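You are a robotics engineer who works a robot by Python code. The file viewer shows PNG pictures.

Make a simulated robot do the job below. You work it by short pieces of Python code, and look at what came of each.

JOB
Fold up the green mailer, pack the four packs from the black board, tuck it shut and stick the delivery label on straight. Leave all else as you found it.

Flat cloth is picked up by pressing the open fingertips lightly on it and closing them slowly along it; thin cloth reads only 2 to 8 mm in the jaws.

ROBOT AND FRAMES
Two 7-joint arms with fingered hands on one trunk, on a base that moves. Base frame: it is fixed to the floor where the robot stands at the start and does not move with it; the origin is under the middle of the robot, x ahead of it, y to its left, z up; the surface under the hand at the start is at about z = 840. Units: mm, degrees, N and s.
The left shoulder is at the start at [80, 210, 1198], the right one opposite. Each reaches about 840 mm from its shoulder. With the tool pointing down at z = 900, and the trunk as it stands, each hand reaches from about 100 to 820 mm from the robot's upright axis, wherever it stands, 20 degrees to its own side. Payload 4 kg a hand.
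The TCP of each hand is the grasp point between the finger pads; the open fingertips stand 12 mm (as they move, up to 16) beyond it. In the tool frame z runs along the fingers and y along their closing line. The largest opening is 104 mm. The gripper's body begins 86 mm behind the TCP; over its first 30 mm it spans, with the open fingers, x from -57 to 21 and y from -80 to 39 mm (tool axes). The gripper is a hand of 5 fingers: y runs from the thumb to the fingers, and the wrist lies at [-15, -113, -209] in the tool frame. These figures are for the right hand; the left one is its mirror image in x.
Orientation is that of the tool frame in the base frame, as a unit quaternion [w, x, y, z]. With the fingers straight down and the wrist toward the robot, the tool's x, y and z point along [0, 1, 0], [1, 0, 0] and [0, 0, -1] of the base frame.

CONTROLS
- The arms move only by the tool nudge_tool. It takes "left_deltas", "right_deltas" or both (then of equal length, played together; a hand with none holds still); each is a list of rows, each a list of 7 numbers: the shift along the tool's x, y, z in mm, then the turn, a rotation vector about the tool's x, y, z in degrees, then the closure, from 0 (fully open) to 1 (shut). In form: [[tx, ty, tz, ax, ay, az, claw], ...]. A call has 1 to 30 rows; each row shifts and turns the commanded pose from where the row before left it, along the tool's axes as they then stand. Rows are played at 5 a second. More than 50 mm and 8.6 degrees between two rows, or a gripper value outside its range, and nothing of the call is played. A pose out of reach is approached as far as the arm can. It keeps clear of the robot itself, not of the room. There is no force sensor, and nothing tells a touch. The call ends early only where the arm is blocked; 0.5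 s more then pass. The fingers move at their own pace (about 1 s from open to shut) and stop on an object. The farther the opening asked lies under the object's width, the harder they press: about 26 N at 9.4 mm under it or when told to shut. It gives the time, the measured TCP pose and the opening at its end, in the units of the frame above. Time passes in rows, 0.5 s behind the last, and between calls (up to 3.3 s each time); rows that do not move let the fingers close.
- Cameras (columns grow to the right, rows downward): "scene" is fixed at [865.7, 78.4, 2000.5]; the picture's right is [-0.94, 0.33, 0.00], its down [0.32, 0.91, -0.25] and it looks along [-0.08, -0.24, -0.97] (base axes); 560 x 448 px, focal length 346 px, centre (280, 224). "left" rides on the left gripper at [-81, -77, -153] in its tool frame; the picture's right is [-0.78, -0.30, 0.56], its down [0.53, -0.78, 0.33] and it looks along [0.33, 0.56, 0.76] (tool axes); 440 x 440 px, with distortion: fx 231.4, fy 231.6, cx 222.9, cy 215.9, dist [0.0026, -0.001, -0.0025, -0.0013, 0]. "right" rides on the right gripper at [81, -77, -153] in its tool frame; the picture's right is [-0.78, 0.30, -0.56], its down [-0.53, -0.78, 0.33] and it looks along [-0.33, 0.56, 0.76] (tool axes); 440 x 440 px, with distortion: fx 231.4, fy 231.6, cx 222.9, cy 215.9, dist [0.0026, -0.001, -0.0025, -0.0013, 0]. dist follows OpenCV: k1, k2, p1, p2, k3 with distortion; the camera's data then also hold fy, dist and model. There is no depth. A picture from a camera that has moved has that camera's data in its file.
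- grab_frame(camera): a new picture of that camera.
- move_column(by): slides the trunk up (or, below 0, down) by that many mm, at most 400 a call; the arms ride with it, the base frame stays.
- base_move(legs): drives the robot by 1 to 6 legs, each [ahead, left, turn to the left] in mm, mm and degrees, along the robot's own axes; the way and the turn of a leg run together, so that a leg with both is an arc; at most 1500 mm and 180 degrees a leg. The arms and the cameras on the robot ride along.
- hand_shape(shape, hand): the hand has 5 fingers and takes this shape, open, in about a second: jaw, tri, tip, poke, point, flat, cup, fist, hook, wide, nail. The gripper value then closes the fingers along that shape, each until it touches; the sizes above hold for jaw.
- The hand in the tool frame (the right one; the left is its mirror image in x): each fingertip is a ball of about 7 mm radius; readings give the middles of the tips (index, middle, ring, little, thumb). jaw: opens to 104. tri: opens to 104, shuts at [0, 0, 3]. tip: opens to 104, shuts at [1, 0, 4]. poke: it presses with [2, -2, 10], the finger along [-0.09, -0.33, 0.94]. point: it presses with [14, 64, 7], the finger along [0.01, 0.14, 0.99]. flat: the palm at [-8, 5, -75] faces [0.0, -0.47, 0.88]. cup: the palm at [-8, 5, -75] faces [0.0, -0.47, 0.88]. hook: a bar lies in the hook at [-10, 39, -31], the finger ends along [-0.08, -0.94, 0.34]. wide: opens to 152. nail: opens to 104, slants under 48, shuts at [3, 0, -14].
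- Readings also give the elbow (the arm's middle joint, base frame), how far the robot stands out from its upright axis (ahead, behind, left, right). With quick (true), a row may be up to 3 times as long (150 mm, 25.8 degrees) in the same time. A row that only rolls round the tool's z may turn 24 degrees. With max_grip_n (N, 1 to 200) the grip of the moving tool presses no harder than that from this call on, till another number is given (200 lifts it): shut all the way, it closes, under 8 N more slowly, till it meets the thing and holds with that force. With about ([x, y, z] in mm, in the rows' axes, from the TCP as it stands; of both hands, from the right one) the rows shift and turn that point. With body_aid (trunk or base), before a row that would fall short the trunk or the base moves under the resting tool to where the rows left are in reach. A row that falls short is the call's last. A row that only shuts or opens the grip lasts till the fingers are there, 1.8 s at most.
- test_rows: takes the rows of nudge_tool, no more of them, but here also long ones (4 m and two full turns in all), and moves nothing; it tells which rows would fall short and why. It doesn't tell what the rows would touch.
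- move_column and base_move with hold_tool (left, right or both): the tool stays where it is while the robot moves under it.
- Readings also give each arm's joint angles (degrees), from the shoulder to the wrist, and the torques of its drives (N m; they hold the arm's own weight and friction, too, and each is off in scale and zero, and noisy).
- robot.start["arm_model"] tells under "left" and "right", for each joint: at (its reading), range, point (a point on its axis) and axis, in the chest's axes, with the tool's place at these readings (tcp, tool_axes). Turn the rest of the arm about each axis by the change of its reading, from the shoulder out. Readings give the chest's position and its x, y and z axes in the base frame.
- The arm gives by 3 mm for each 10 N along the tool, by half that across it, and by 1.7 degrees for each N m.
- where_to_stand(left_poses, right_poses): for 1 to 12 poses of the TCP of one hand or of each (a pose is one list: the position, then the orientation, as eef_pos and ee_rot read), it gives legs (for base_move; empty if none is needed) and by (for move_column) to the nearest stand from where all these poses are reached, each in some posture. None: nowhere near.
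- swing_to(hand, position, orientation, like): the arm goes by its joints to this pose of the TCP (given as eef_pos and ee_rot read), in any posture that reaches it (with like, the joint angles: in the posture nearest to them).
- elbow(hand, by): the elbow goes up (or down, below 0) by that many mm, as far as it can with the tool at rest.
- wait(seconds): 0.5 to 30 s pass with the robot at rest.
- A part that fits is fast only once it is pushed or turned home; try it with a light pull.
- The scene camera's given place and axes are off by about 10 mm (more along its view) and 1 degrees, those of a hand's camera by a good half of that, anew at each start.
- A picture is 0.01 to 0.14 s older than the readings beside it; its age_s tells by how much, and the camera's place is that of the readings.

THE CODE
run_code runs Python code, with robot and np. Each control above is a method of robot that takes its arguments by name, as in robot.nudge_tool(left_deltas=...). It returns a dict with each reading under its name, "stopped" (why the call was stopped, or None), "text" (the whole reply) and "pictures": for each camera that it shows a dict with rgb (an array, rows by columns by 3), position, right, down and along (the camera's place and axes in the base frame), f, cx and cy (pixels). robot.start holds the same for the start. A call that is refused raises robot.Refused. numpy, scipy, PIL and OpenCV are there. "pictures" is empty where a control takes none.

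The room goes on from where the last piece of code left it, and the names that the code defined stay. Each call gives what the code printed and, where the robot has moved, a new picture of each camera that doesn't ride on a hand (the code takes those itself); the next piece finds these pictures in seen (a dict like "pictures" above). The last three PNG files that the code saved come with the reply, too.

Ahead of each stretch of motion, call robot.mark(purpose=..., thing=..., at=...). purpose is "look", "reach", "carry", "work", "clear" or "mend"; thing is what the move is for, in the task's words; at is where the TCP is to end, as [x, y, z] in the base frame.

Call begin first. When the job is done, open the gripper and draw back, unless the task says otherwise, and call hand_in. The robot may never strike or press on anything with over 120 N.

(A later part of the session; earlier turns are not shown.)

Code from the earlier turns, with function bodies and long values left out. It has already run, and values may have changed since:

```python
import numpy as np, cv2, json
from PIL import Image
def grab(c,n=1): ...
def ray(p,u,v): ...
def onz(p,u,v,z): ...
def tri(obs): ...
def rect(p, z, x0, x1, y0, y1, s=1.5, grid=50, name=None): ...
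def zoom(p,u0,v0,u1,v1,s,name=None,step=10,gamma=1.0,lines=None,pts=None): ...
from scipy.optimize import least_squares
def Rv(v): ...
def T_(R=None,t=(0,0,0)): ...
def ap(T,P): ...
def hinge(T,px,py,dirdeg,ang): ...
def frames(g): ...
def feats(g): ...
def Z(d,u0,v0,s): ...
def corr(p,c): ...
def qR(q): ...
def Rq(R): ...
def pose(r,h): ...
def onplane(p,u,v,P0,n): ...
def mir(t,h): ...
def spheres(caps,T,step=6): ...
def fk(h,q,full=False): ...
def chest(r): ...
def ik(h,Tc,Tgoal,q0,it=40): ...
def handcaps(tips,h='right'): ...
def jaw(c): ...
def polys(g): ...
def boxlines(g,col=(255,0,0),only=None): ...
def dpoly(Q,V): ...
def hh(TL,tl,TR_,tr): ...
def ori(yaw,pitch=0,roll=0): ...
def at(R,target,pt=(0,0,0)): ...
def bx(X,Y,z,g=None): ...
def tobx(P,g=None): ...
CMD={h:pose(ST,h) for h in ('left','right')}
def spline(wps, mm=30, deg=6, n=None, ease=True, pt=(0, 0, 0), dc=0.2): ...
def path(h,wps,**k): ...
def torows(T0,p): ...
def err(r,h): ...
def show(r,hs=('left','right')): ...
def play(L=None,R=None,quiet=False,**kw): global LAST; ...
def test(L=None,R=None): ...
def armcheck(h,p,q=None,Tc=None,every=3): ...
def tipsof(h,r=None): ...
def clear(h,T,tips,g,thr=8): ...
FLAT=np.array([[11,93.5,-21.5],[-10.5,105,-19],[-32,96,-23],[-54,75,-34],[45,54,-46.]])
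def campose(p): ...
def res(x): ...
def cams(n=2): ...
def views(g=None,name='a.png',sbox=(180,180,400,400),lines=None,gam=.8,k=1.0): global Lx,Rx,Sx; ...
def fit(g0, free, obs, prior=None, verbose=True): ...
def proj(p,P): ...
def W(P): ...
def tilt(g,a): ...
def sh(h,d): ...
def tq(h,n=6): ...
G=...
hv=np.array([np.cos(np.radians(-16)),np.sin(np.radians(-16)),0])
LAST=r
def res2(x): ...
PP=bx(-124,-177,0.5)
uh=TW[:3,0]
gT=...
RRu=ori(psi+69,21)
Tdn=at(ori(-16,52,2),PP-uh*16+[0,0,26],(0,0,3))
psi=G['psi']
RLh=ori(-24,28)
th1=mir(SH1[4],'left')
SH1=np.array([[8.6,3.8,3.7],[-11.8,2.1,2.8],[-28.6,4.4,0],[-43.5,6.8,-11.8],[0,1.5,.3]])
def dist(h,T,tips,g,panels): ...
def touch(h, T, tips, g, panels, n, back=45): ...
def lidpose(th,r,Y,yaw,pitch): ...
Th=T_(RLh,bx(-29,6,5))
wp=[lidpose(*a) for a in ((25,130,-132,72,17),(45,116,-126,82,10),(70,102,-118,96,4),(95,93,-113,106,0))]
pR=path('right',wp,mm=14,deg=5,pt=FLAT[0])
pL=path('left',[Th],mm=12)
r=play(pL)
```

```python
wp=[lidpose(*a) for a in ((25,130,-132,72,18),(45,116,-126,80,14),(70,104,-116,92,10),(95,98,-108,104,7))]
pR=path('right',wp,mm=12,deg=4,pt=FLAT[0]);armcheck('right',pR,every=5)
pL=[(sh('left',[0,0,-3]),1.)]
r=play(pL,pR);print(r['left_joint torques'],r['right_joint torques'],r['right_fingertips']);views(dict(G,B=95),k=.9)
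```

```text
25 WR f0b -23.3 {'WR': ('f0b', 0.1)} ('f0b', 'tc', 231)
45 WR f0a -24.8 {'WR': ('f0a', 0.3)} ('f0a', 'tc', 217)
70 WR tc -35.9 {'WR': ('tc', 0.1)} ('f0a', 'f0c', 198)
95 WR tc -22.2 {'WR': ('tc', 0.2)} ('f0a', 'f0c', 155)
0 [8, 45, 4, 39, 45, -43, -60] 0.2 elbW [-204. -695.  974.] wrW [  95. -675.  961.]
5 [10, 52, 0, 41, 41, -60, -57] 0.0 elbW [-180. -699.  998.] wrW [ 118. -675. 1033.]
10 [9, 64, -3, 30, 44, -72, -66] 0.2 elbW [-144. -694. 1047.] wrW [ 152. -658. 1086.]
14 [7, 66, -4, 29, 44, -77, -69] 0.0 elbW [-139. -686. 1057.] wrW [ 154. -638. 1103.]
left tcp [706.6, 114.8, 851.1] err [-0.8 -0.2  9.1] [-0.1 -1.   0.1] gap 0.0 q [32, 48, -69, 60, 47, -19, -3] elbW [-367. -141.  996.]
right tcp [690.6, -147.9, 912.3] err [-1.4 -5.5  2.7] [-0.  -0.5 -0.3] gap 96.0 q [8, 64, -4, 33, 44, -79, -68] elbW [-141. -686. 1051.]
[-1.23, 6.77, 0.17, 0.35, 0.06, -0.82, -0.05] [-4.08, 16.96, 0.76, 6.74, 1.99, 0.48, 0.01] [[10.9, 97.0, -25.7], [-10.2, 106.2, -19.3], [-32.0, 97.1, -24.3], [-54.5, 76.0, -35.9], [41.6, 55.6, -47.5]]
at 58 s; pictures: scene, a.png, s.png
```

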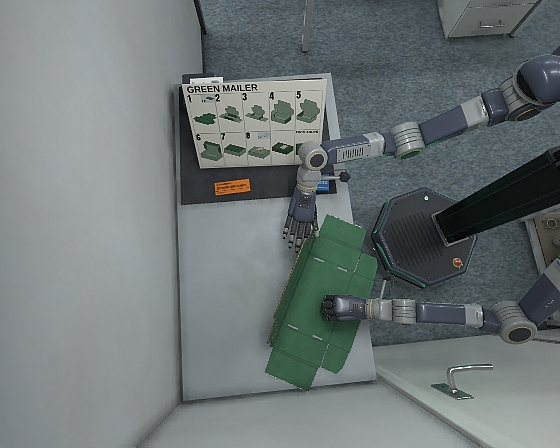

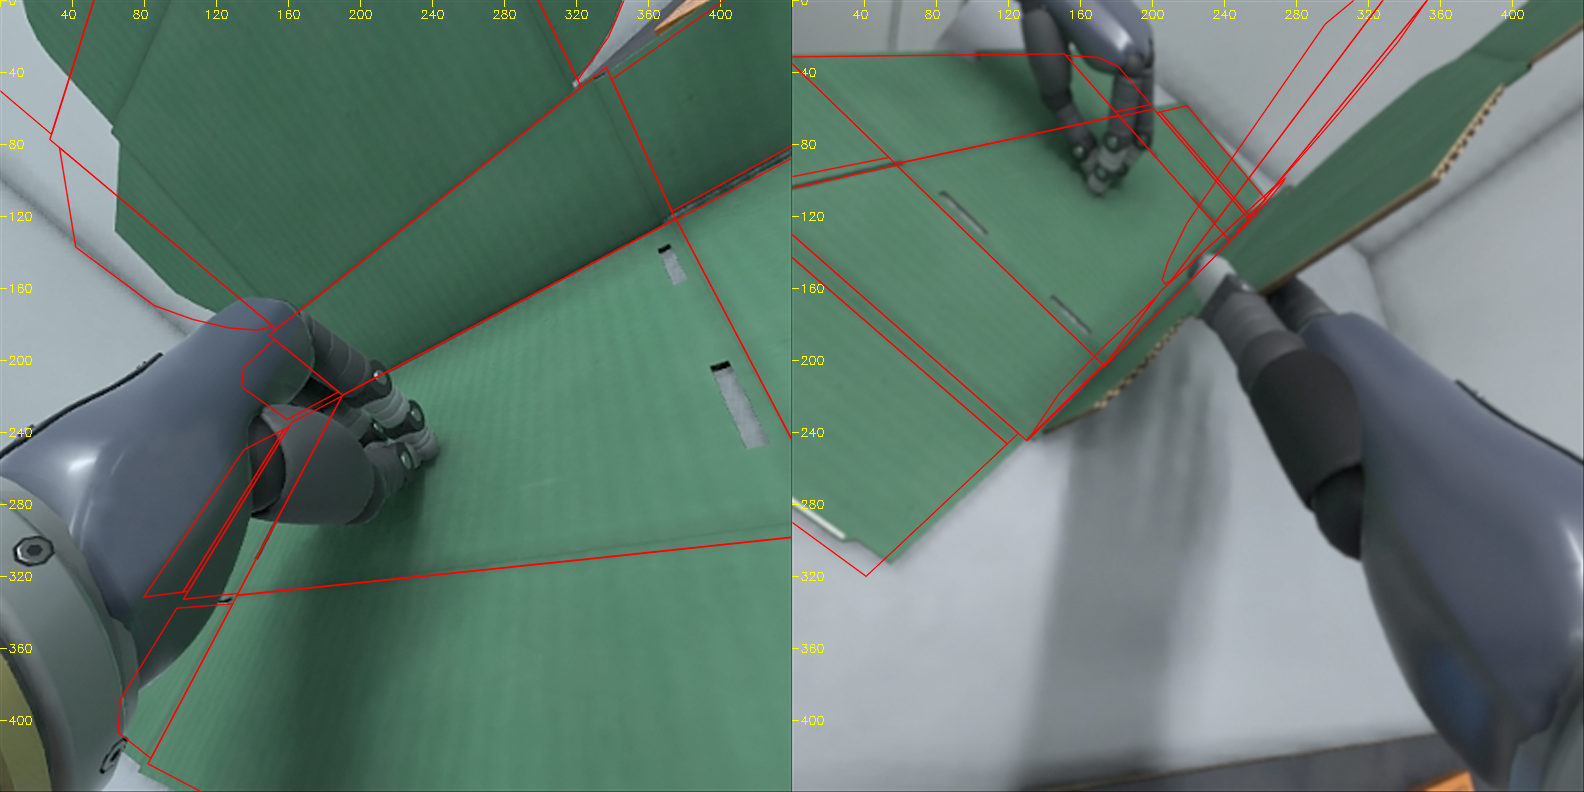

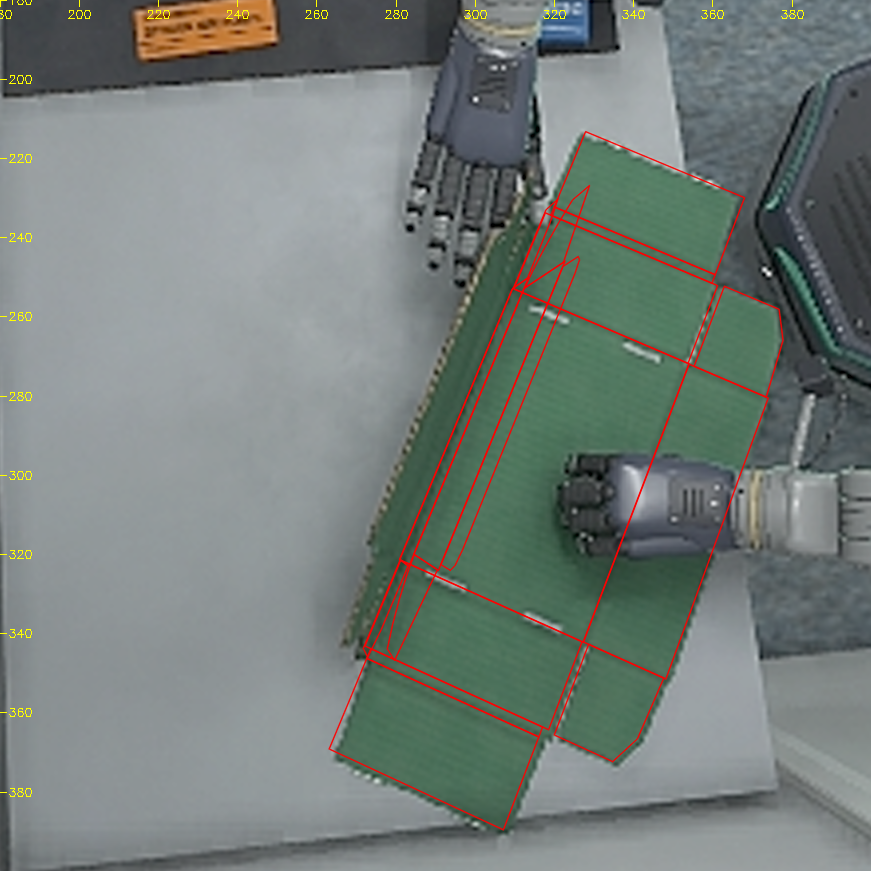

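```python
G=fit(dict(G,B=83),['X','Y','psi','B','lid','WR','BR'],[(Rx,Z(dict(w0R=(644,178),w1R=(710,85),e0BR=(251,433),ioBR=(98,563),slotBR=(279,315),slotFR=(171,212)),0,0,1.8)),
 (Lx,Z(dict(lfL=(112,132),w1L=(115,230),slotBR=(673,266),slotFR=(740,407)),0,0,1.8)),
 (Sx,Z(dict(ioBL=(335,755),ioBR=(585,135),ioFR=(744,200),e1FL=(615,763),slotBR=(549,315),slotFL=(543,622),slotBL=(446,579),slotFR=(642,352),ioFL=(506,831)),180,180,3.96))],prior=dict(WR=5,BR=5))
psi=G['psi']
print(tobx(ap(pose(r,'right'),r['right_fingertips'])).round())
print(dist('right',pose(r,'right'),tipsof('right'),G,['B','lid','WR']))
zoom(Rx,100,0,440,260,3.4,'a.png',gamma=.7,lines=boxlines(G))
```

```text
X=726.4(0.5) Y=94.6(0.5) psi=-41.8(0.1) B=83.8(8.1) lid=-15.5(9.1) WR=47.9(8.6) BR=0.2(2.1) rms 17.25
[[ 104. -116.  110.]
 [ 122. -102.  105.]
 [ 146. -107.  109.]
 [ 172. -124.  118.]
 [  83. -166.  126.]]
(np.float64(-4.744589518528613), 'WR', 'f0c')
at 58 s; pictures: a.png
```

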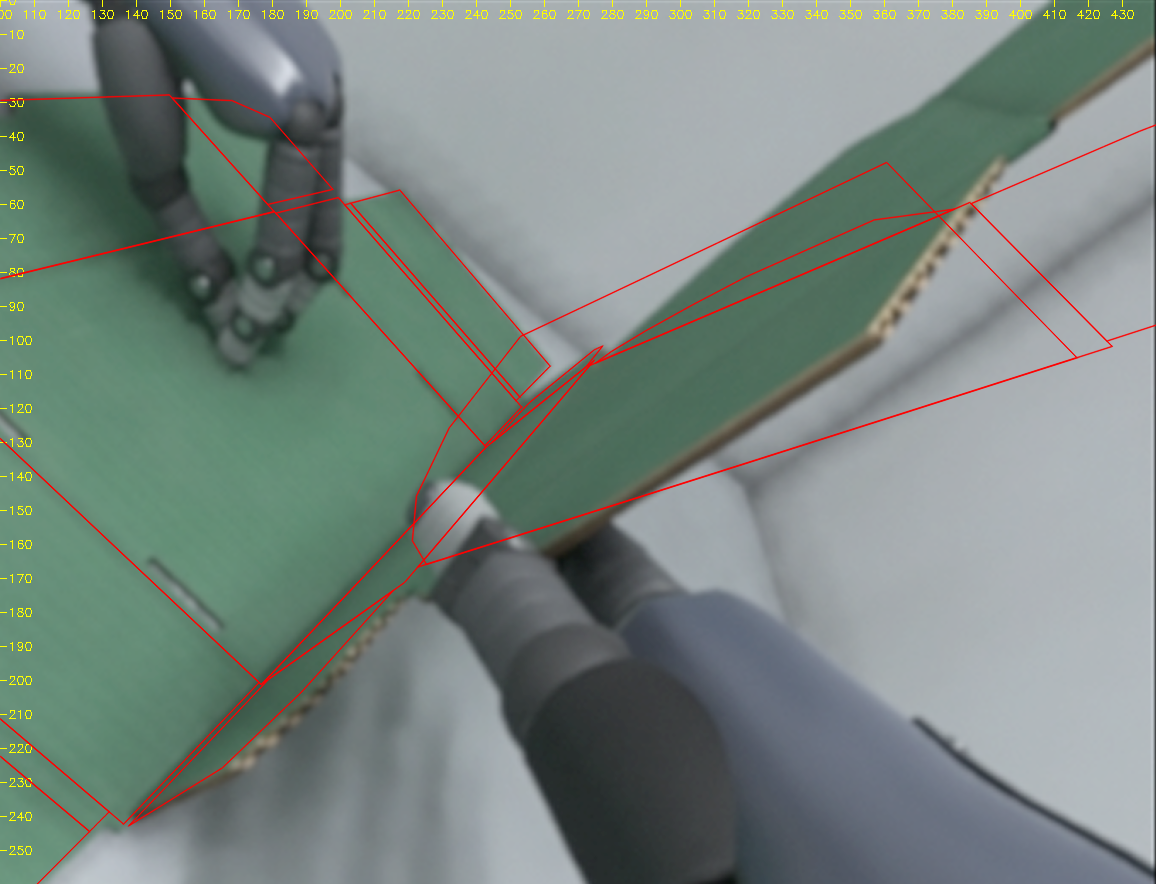

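```python
def fit(g0,free,obs,prior=None,verbose=True):
    sig=np.array([ (prior or {}).get(k,30.) for k in free]);x0=np.array([g0.get(k,0.) for k in free])
    def rs(x):
        g=dict(g0);g.update(zip(free,x));f=feats(g)
        return np.concatenate([((proj(p,f[k])-o[k])/(0.5 if p['f']>300 else 1.0)) for p,o in obs for k in o]+[(x-x0)/sig])
    s=least_squares(lambda d:rs(x0+d),np.zeros(len(x0)),loss='soft_l1',f_scale=2);g=dict(g0);g.update(zip(free,x0+s.x))
    sd=np.sqrt(np.diag(np.linalg.inv(s.jac.T@s.jac)));f=feats(g)
    bad={k:(proj(p,f[k])-o[k]).round(1).tolist() for p,o in obs for k in o if np.abs(proj(p,f[k])-o[k]).max()>(1.5 if p['f']>300 else 4)}
    if verbose: print(' '.join(f'{k}={g[k]:.1f}({d:.1f})' for k,d in zip(free,sd)),'rms',np.sqrt(np.mean(s.fun**2)).round(2),bad)
    return g
G.update(B=83,lid=0,WR=0,BR=0)
G=fit(G,['X','Y','psi','B','lid','WR','BR'],[(Rx,Z(dict(w0R=(644,178),w1R=(710,85),e0BR=(251,433),ioBR=(98,563),slotBR=(279,315),slotFR=(171,212)),0,0,1.8)),
 (Lx,Z(dict(lfL=(112,132),w1L=(115,230),slotBR=(673,266),slotFR=(740,407)),0,0,1.8)),
 (Sx,Z(dict(ioBL=(335,755),ioBR=(585,135),ioFR=(744,200),e1FL=(615,763),slotBR=(549,315),slotFL=(543,622),slotBL=(446,579),slotFR=(642,352),ioFL=(506,831)),180,180,3.96))],prior=dict(WR=5,BR=5))
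psi=G['psi']
print(dist('right',pose(r,'right'),tipsof('right'),G,['B','lid','WR']))
zoom(Rx,100,0,440,260,3,'a.png',gamma=.7,lines=boxlines(G))
```

```text
X=726.3(0.4) Y=94.7(0.4) psi=-41.7(0.1) B=83.2(6.0) lid=-15.0(6.8) WR=48.7(6.6) BR=0.4(1.2) rms 17.12 {'w0R': [-103.8, -0.2], 'w1R': [-33.0, 0.8], 'lfL': [27.3, -0.7], 'w1L': [19.8, -3.3], 'ioBR': [-1.8, -0.0]}
(np.float64(-5.195494933632261), 'WR', 'f0c')
at 58 s; pictures: a.png
```

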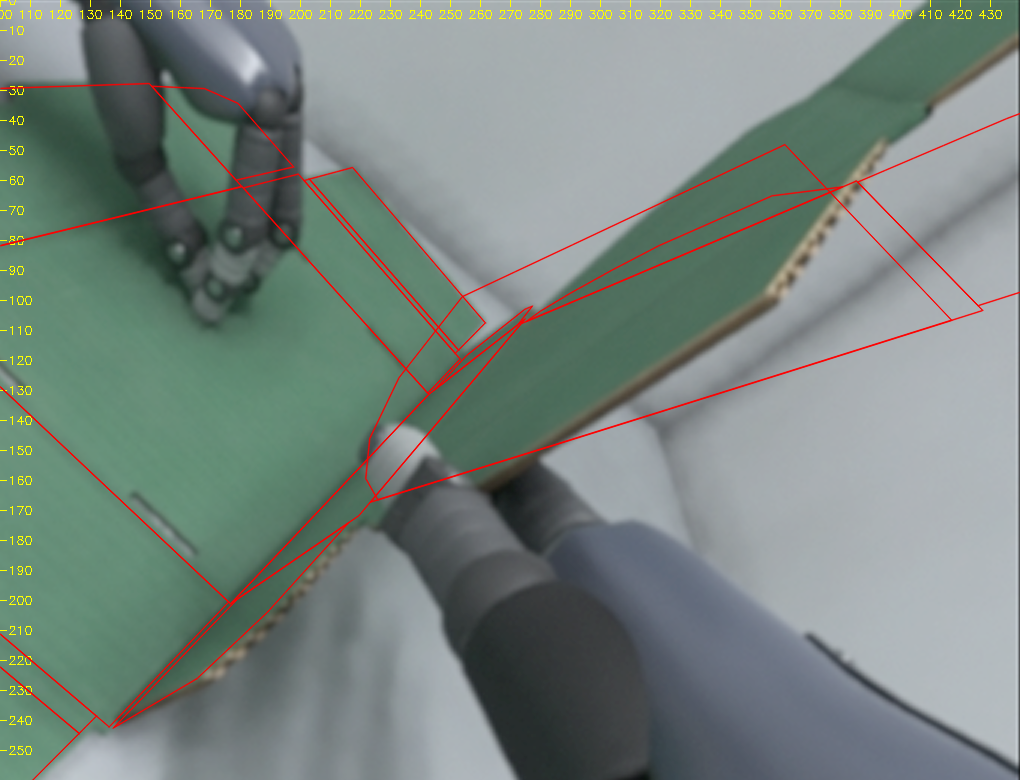

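```python
G.update(B=83,lid=0,WR=0,BR=0)
G=fit(G,['X','Y','psi','B','lid','WR','BR'],[(Rx,Z(dict(w1R=(641,177),lfR=(730,66),e0BR=(251,433),e1BR=(380,316),slotBR=(279,315),slotFR=(171,212)),0,0,1.8)),
 (Lx,Z(dict(lfL=(112,132),w1L=(115,230),slotBR=(673,266),slotFR=(740,407)),0,0,1.8)),
 (Sx,Z(dict(ioBL=(335,755),ioBR=(585,135),ioFR=(744,200),e1FL=(615,763),slotBR=(549,315),slotFL=(543,622),slotBL=(446,579),slotFR=(642,352),ioFL=(506,831)),180,180,3.96))],prior=dict(WR=5,BR=5))
psi=G['psi']
print(dist('right',pose(r,'right'),tipsof('right'),G,['B','lid','WR']))
```

```text
X=726.2(0.4) Y=94.3(0.4) psi=-42.2(0.1) B=91.7(1.6) lid=-12.7(2.2) WR=-1.2(0.7) BR=-2.2(1.2) rms 10.38 {'lfR': [4.2, -0.1], 'e1BR': [-51.7, 45.9]}
(np.float64(-4.040912343805019), 'WR', 'tc')
at 58 s; pictures: none, as the robot has not moved
```

```python
G.update(B=83,lid=0,WR=0,BR=0)
G=fit(G,['X','Y','psi','B','lid','WR','BR'],[(Rx,Z(dict(w1R=(641,177),e0BR=(251,433),e1BR=(302,407),slotBR=(279,315),slotFR=(171,212)),0,0,1.8)),
 (Lx,Z(dict(lfL=(112,132),w1L=(115,230),slotBR=(673,266),slotFR=(740,407)),0,0,1.8)),
 (Sx,Z(dict(ioBL=(335,755),ioBR=(585,135),ioFR=(744,200),e1FL=(615,763),slotBR=(549,315),slotFL=(543,622),slotBL=(446,579),slotFR=(642,352),ioFL=(506,831)),180,180,3.96))],prior=dict(WR=5,BR=5))
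psi=G['psi']
print(dist('right',pose(r,'right'),tipsof('right'),G,['B','lid','WR']))
Image.fromarray(np.hstack([zoom(Lx,0,0,440,260,2,None,40,gamma=.7,lines=boxlines(G)),zoom(Rx,100,0,440,260,2,None,40,gamma=.7,lines=boxlines(G))])).save('a.png')
```

```text
X=726.1(0.4) Y=94.2(0.4) psi=-42.1(0.1) B=85.5(1.7) lid=-4.1(2.6) WR=0.9(1.1) BR=-2.4(1.1) rms 1.3 {'e0BR': [-0.8, 4.4]}
(np.float64(-0.8632399524476995), 'WR', 'tc')
at 58 s; pictures: a.png
```

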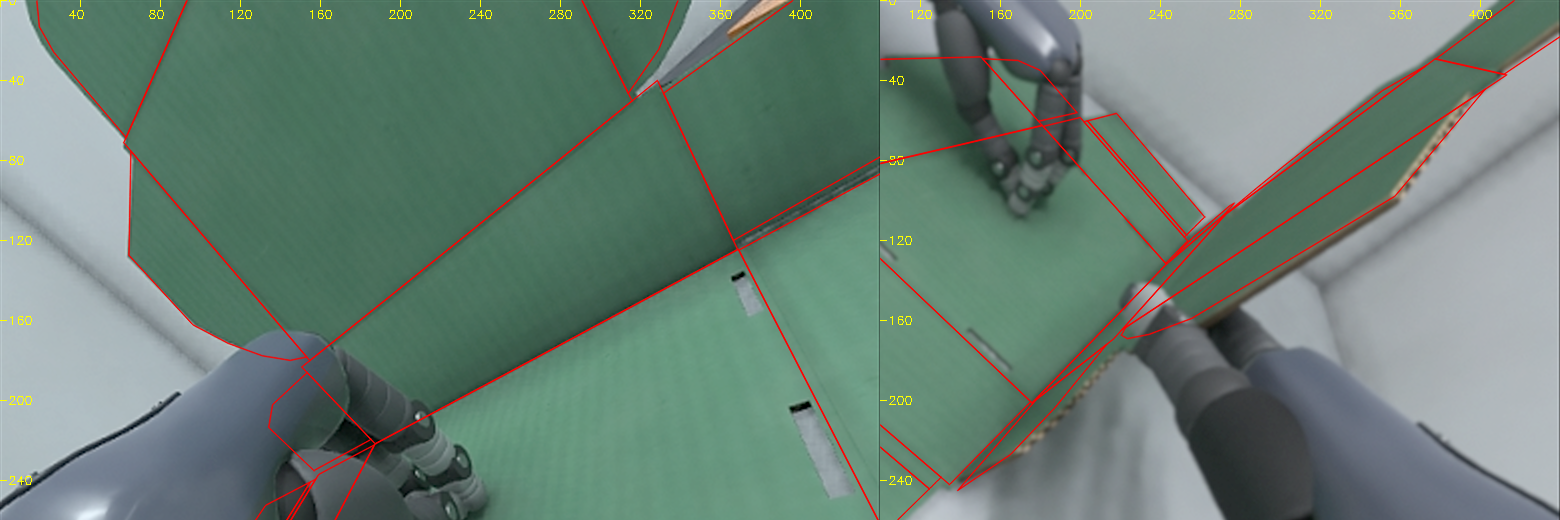

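```python
G.update(lid=0,WR=0,BR=0)
def lidpose(th,r,Y,yaw,pitch):
    g=dict(G,B=th);F=frames(g)['B']
    T=at(ori(G['psi']+yaw,pitch),ap(F,[r,Y,-9.5]),FLAT[0])
    print(th,clear('right',T,FLAT,g,8),dist('left',pose(LAST,'left'),SH1,g,['lid','tuck','WR','B']),hh(Th,SH1,T,FLAT));return T
wp=[lidpose(*a) for a in ((92,97,-114,104,8),(106,90,-113,106,8),(120,88,-113,108,8))]
pR=path('right',wp,mm=10,deg=4,pt=FLAT[0])
robot.mark(purpose='work',thing='green mailer: crease the back wall',at=wp[-1][:3,3].round().tolist())
r=play(R=pR);print(r['right_joint torques'],r['right_fingertips']);views(dict(G,B=120),k=.8)
```

```text
92 {'lid': ('f0c', 0.2), 'WR': ('f0c', -0.5)} (np.float64(87.10046153744838), 'B', 'f0b') ('f0a', 'f0c', 144)
106 {'lid': ('f0c', -0.2), 'WR': ('f0c', -0.5)} (np.float64(70.97971218799432), 'lid', 'f0a') ('f0a', 'f1c', 126)
120 {'lid': ('f0c', -0.2), 'WR': ('tc', -2.8)} (np.float64(47.905898498029615), 'lid', 'palm') ('f0a', 'f1c', 110)
right tcp [655.6, -106.9, 891.2] err [-0.9 -1.4  2.6] [ 0.7 -0.4 -0.4] gap 0.2 q [5, 56, -4, 44, 45, -81, -68] elbW [-166. -680. 1012.]
[-1.14, 13.03, -0.09, 5.37, 0.46, -0.35, -0.23] [[12.4, 97.0, -26.2], [-10.2, 106.2, -19.3], [-32.0, 97.1, -24.3], [-54.5, 76.0, -35.9], [40.5, 55.6, -45.8]]
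at 60 s; pictures: scene, a.png, s.png
```

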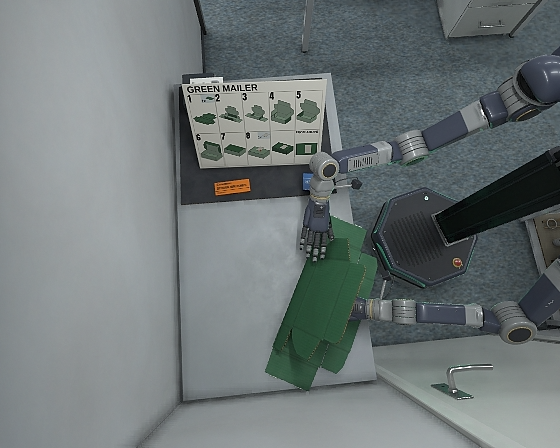

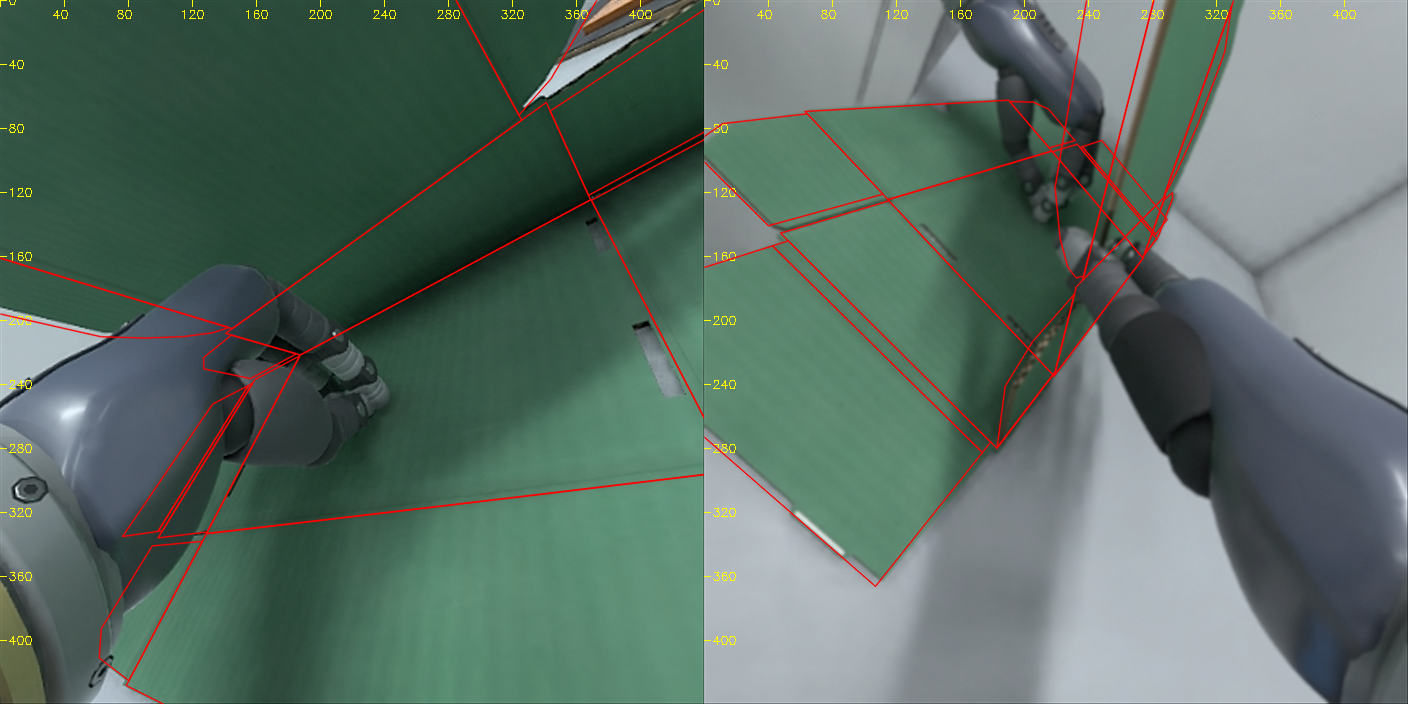

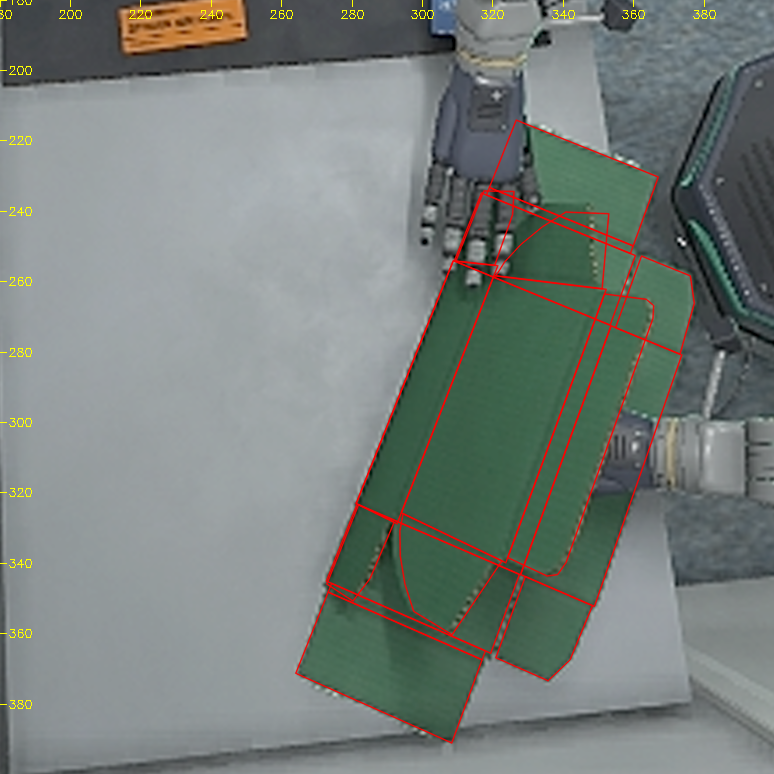

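```python
wp=[lidpose(*a) for a in ((104,87,-119,108,8),(90,88,-120,106,8),(78,90,-120,104,8))]
pR=path('right',wp,mm=12,deg=4,pt=FLAT[0])
r=play(R=pR);print(r['right_joint torques'],r['right_fingertips']);views(dict(G,B=90),k=.8)
```

```text
104 {'B': ('f0c', 7.7), 'lid': ('f0c', 3.4), 'WR': ('f0c', -0.5)} (np.float64(74.16762228882101), 'lid', 'f0a') ('f0a', 'f1c', 131)
90 {'lid': ('f0c', 4.2), 'WR': ('f0c', -0.5)} (np.float64(88.54431763928312), 'B', 'f0b') ('f0a', 'f0c', 148)
78 {'lid': ('f0c', 4.2), 'WR': ('f0c', -0.5)} (np.float64(92.42463478545915), 'B', 'f0b') ('f0a', 'f0c', 160)
right tcp [692.7, -151.6, 894.3] err [-0.5 -0.1  0.6] [ 0.1 -0.1 -0.2] gap 96.0 q [8, 65, -3, 28, 45, -77, -73] elbW [-139. -690. 1054.]
[0.01, 15.51, 1.03, 6.04, 1.04, 0.06, -0.15] [[11.8, 95.6, -24.8], [-10.2, 106.2, -19.3], [-32.0, 97.1, -24.3], [-54.5, 76.0, -35.9], [41.0, 57.1, -46.8]]
at 63 s; pictures: scene, a.png, s.png
```

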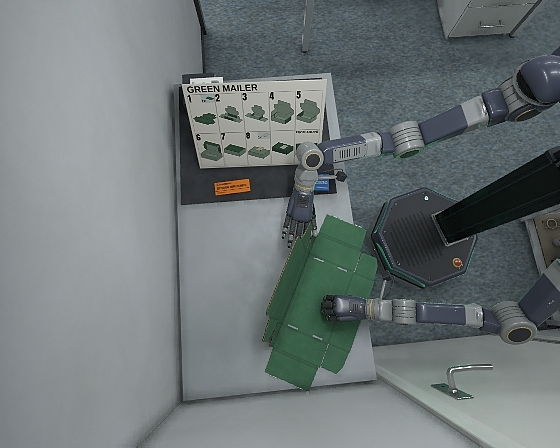

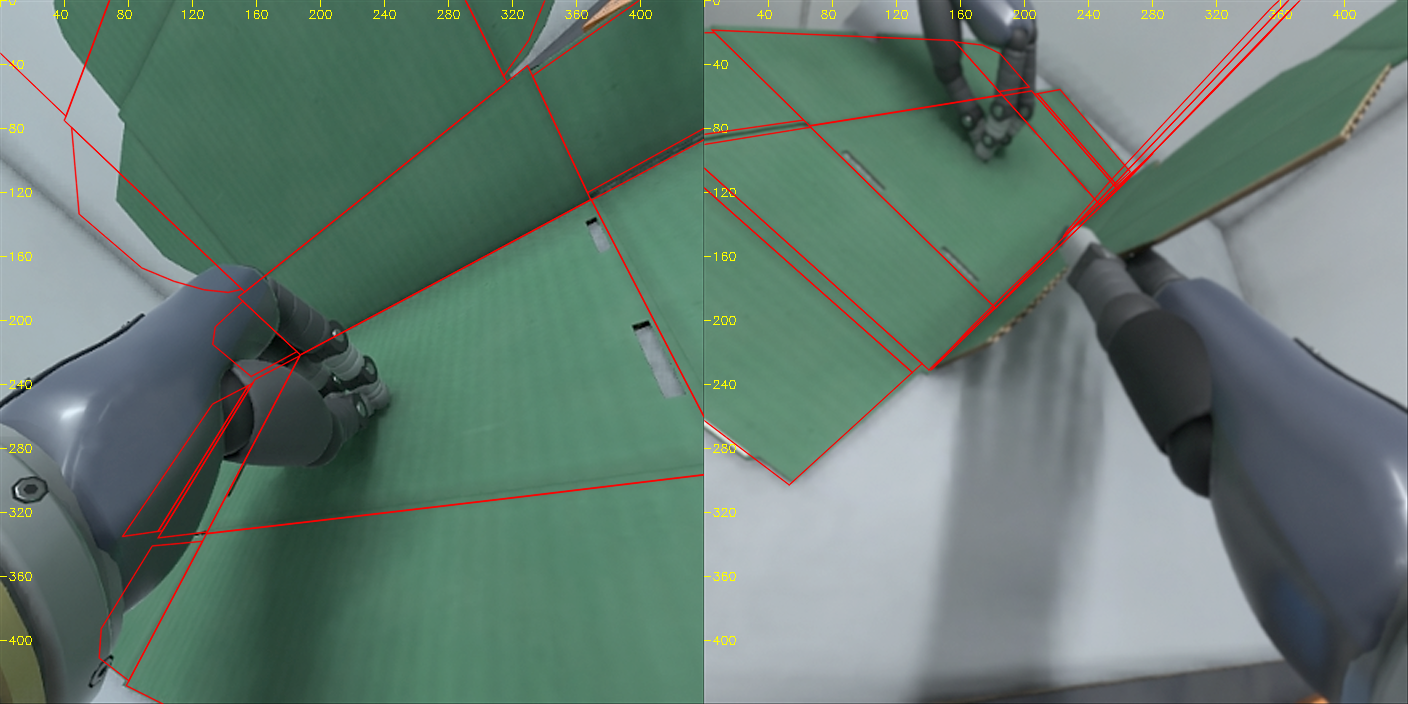

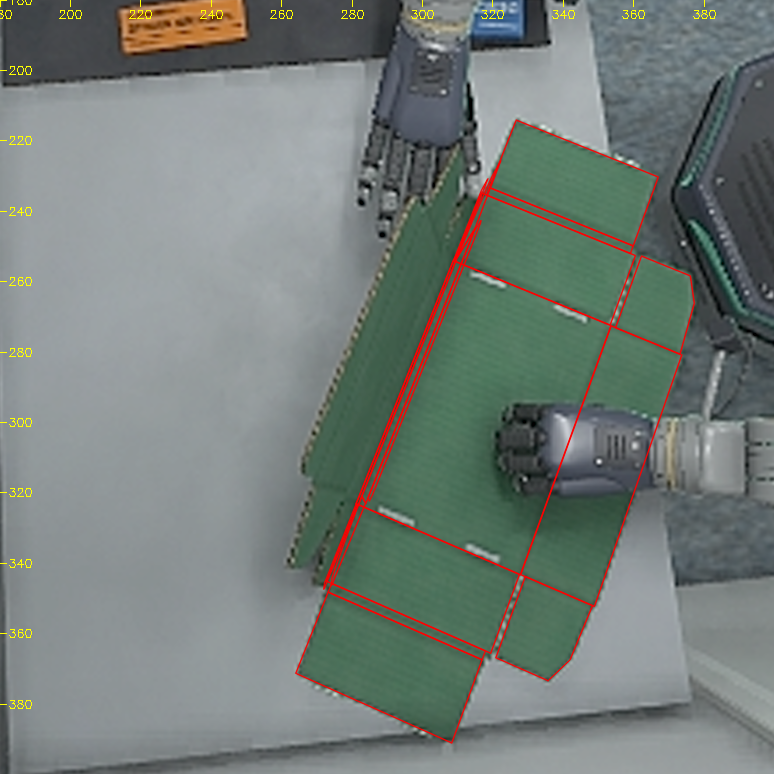

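```python
wp=[lidpose(*a) for a in ((66,92,-121,102,9),(52,96,-122,98,11))]
pR=path('right',wp,mm=12,deg=4,pt=FLAT[0])
r=play(R=pR);print(r['right_joint torques'],r['right_fingertips']);views(dict(G,B=52),k=.8)
```

```text
66 {'lid': ('f0c', 5.0), 'WR': ('f0a', -4.3)} (np.float64(92.6871420959559), 'B', 'f0b') ('f0a', 'f0c', 173)
52 {'lid': ('f0c', 5.8), 'WR': ('f0b', -8.0)} (np.float64(92.68714209595606), 'B', 'f0b') ('f0a', 'f0c', 188)
right tcp [712.7, -174.9, 873.7] err [-0.2 -1.5  0.9] [-0.2 -0.2  0.1] gap 96.0 q [10, 66, 0, 20, 47, -69, -76] elbW [-136. -698. 1058.]
[-0.45, 16.67, 1.03, 5.81, 1.0, 0.25, -0.17] [[12.2, 95.9, -23.6], [-10.2, 106.2, -19.3], [-32.0, 97.1, -24.3], [-54.5, 76.0, -35.9], [41.0, 57.1, -46.8]]
at 65 s; pictures: scene, a.png, s.png
```

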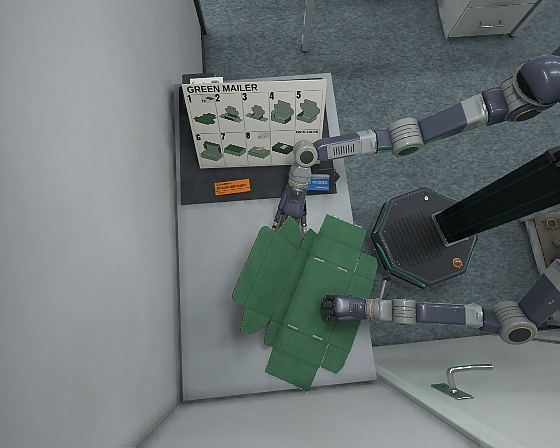

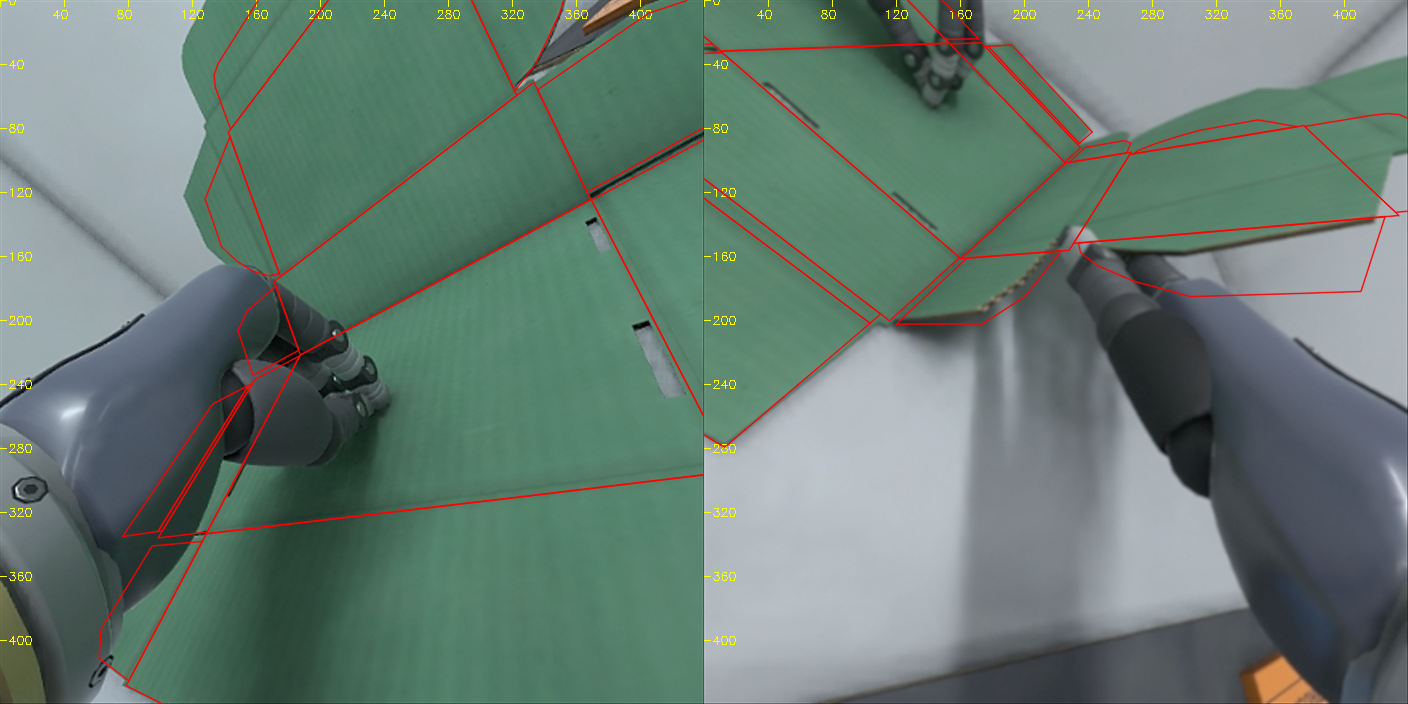

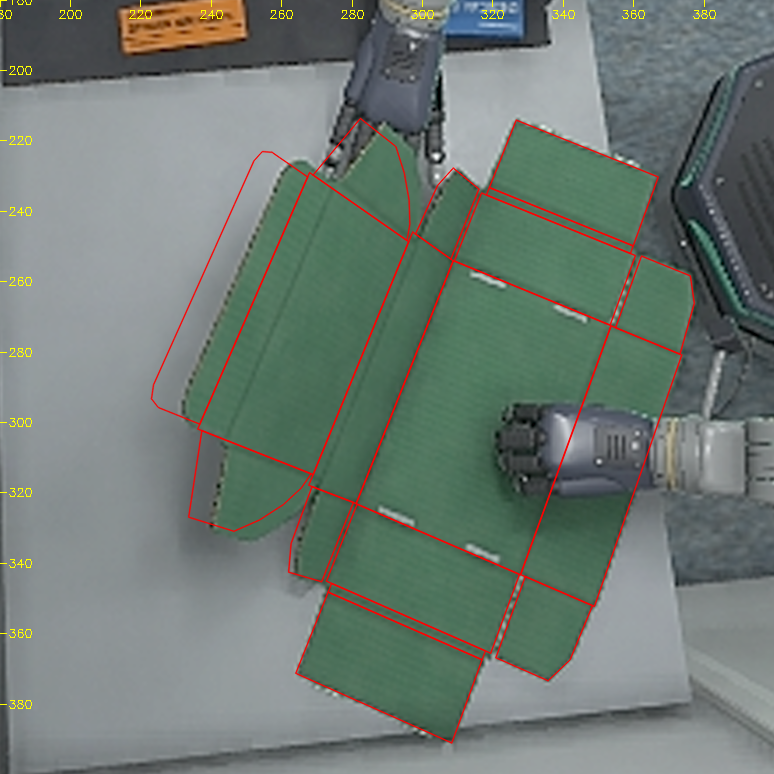

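```python
def lidpose2(th,r,Y,yaw,pitch):
    g=dict(G,B=th);F=frames(g)['B'];n=F[:3,2]
    T=at(ori(G['psi']+yaw,pitch),ap(F,[r,Y,-9]),FLAT[0])
    T,k,nm,s=touch('right',T,FLAT,g,['B','lid','WR'],n,back=35)
    print(th,k,nm,s,clear('right',T,FLAT,g,10));return T
wp=[lidpose2(*a) for a in ((45,102,-124,90,15),(28,112,-128,80,19))]
pR=path('right',wp,mm=12,deg=4,pt=FLAT[0]);armcheck('right',pR,every=9)
r=play(R=pR);print(r['right_joint torques'],r['right_fingertips']);views(dict(G,B=28),k=.8)
```

```text
45 WR f0a -16.5 {'WR': ('f0a', 0.2)}
28 WR f0b -18.1 {'WR': ('f0b', 0.2), 'BR': ('tc', 7.2)}
0 [10, 66, 0, 19, 47, -67, -77] 0.2 elbW [-137. -697. 1059.] wrW [ 162. -675. 1051.]
6 [9, 52, 4, 30, 49, -53, -71] 0.2 elbW [-178. -697. 1000.] wrW [ 122. -684.  981.]
right tcp [723.4, -189.0, 821.4] err [-1.4 -1.   1.6] [-0.1  0.1  0. ] gap 96.0 q [9, 51, 4, 32, 48, -54, -70] elbW [-181. -696.  994.]
[0.33, 15.45, 0.8, 5.94, 0.91, 0.39, -0.1] [[10.6, 95.3, -24.5], [-10.2, 106.2, -19.3], [-32.0, 97.1, -24.3], [-54.5, 76.0, -35.9], [41.0, 57.1, -46.8]]
at 67 s; pictures: scene, a.png, s.png
```

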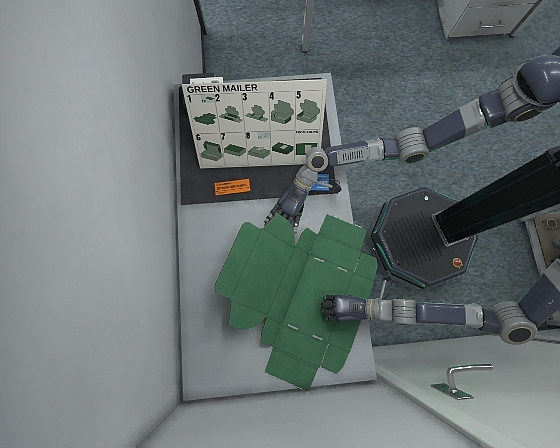

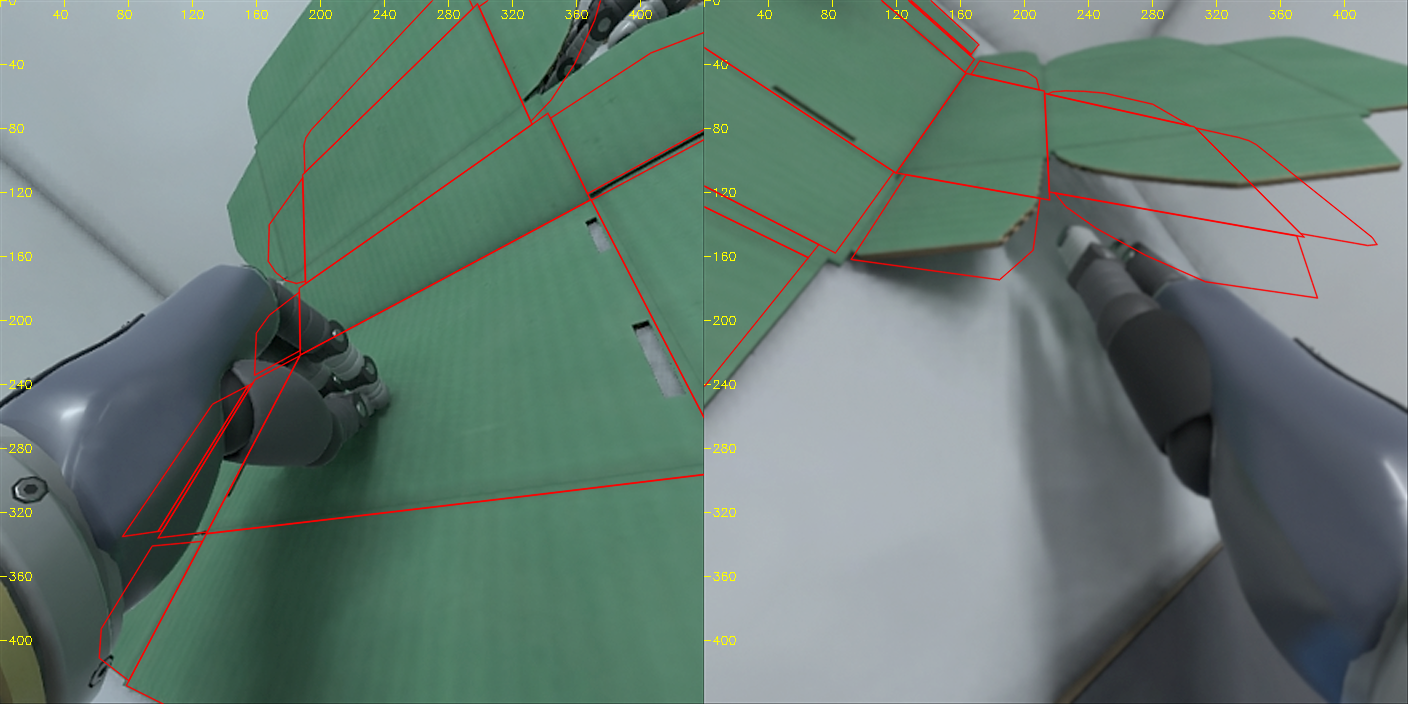

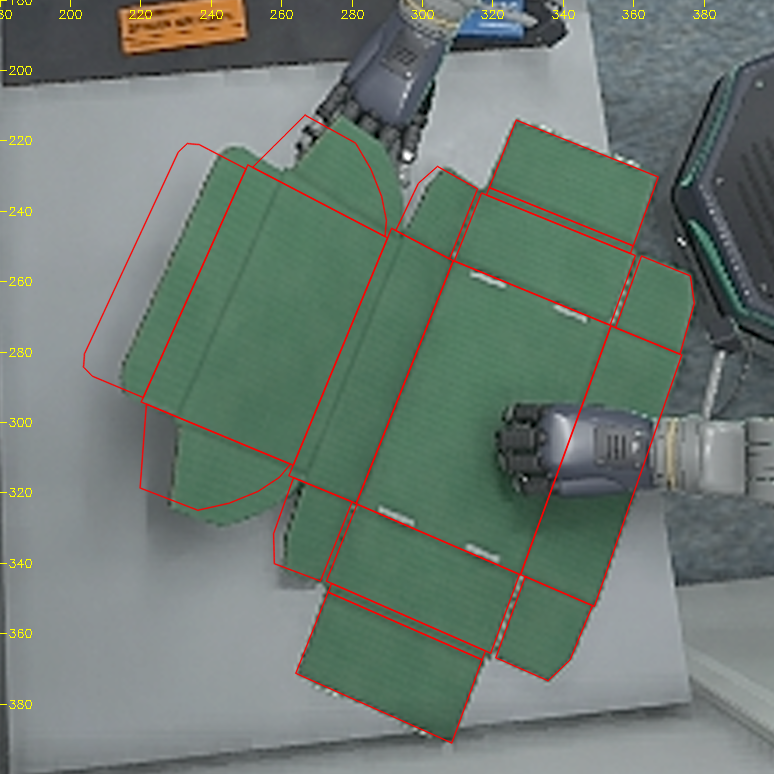

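```python
g=fit(dict(G,B=47),['B','lid'],[(Rx,Z(dict(w1R=(696,164),w0R=(535,183),e1BR=(296,243),lrR=(345,153)),0,0,1.6)),(Lx,Z(dict(lfL=(256,150),w1L=(227,207)),0,0,1.6)),(Sx,Z(dict(w1L=(170,507),w1R=(339,117)),180,180,3.52))])
TL2=T_(ori(-24,41),CMD['left'][:3,3]+[0,0,1.5])
print([ (a,dist('left',T_(TL2[:3,:3],pose(LAST,'left')[:3,3]),SH1,dict(G,B=a),['lid','tuck','WR'])) for a in (140,145,150)])
pL=path('left',[TL2],n=10);armcheck('left',pL,every=9)
def lp(th,r,Y,yaw,pitch):
    g=dict(G,B=th);F=frames(g)['B']
    T=at(ori(G['psi']+yaw,pitch),ap(F,[r,Y,-9.5]),FLAT[0])
    print(th,clear('right',T,FLAT,g,8),hh(TL2,SH1,T,FLAT));return T
wp=[lidpose2(45,102,-124,90,15)]+[lp(*a) for a in ((72,92,-120,102,9),(95,87,-116,108,7),(118,84,-112,112,4),(138,83,-108,114,0),(153,83,-106,114,-2))]
pR=path('right',wp,mm=13,deg=4,pt=FLAT[0]);armcheck('right',pR,every=7)
robot.mark(purpose='work',thing='green mailer: crease the back wall',at=wp[-1][:3,3].round().tolist())
r=play(pL,pR);print(r['left_joint torques'],r['right_joint torques'],r['right_fingertips']);views(dict(G,B=150),k=.8)
```

```text
B=43.2(0.4) lid=2.4(0.8) rms 1.81 {'lfL': [-2.2, -4.3]}
[(140, (np.float64(10.733970333415186), 'lid', 'palm')), (145, (np.float64(-3.585435617604503), 'lid', 'palm')), (150, (np.float64(-18.02215571114243), 'lid', 'palm'))]
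0 [31, 49, -70, 58, 50, -17, -5] 0.1 elbW [-361. -140.  997.] wrW [ -67. -198.  971.]
9 [35, 49, -83, 56, 59, 5, -7] 0.1 elbW [-373. -126. 1001.] wrW [ -90. -194.  927.]
45 WR f0a -16.5 {'WR': ('f0a', 0.2)}
72 {'lid': ('f0c', 4.2), 'WR': ('f0b', -1.6)} ('f0a', 'f0c', 172)
95 {'B': ('f0c', 7.7), 'lid': ('f0c', 1.2), 'WR': ('f0c', -0.5)} ('f0a', 'f0c', 144)
118 {'B': ('f0c', 5.1), 'lid': ('f0c', -0.4), 'WR': ('tc', -1.0)} ('f0a', 'f1c', 114)
138 {'B': ('f0c', 4.2), 'lid': ('f0c', -0.5), 'WR': ('f0c', 0.1)} ('f0a', 'f1c', 92)
153 {'B': ('f1c', 3.7), 'lid': ('f0c', -0.5), 'WR': ('f0c', 1.2)} ('f0a', 'f1c', 81)
0 [9, 54, 4, 29, 48, -54, -72] 0.0 elbW [-174. -697. 1006.] wrW [ 126. -685.  988.]
7 [9, 65, -2, 25, 45, -74, -73] 0.3 elbW [-140. -692. 1054.] wrW [ 158. -660. 1076.]
14 [3, 63, -6, 32, 43, -82, -72] 0.1 elbW [-148. -670. 1047.] wrW [ 140. -596. 1094.]
18 [0, 60, -9, 36, 40, -82, -68] 0.0 elbW [-158. -661. 1034.] wrW [ 122. -563. 1083.]
left tcp [705.1, 116.7, 850.1] err [-2.3  1.7  6.6] [-0.1 -1.   0.3] gap 0.0 q [36, 47, -80, 59, 55, 3, -8] elbW [-380. -126.  990.]
right tcp [643.3, -87.9, 875.9] err [-0.5 -3.6  6. ] [ 1.8 -1.  -0.7] gap 0.1 q [1, 59, -8, 39, 40, -83, -68] elbW [-159. -664. 1027.]
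[-1.36, 7.58, 1.67, 1.43, -0.08, -0.48, -0.06] [-5.21, 11.12, -0.67, 3.61, 1.07, -0.13, -0.2] [[9.5, 98.6, -27.1], [-10.2, 106.2, -19.3], [-32.0, 97.1, -24.3], [-54.5, 76.0, -35.9], [40.2, 57.8, -46.7]]
at 71 s; pictures: scene, a.png, s.png
```

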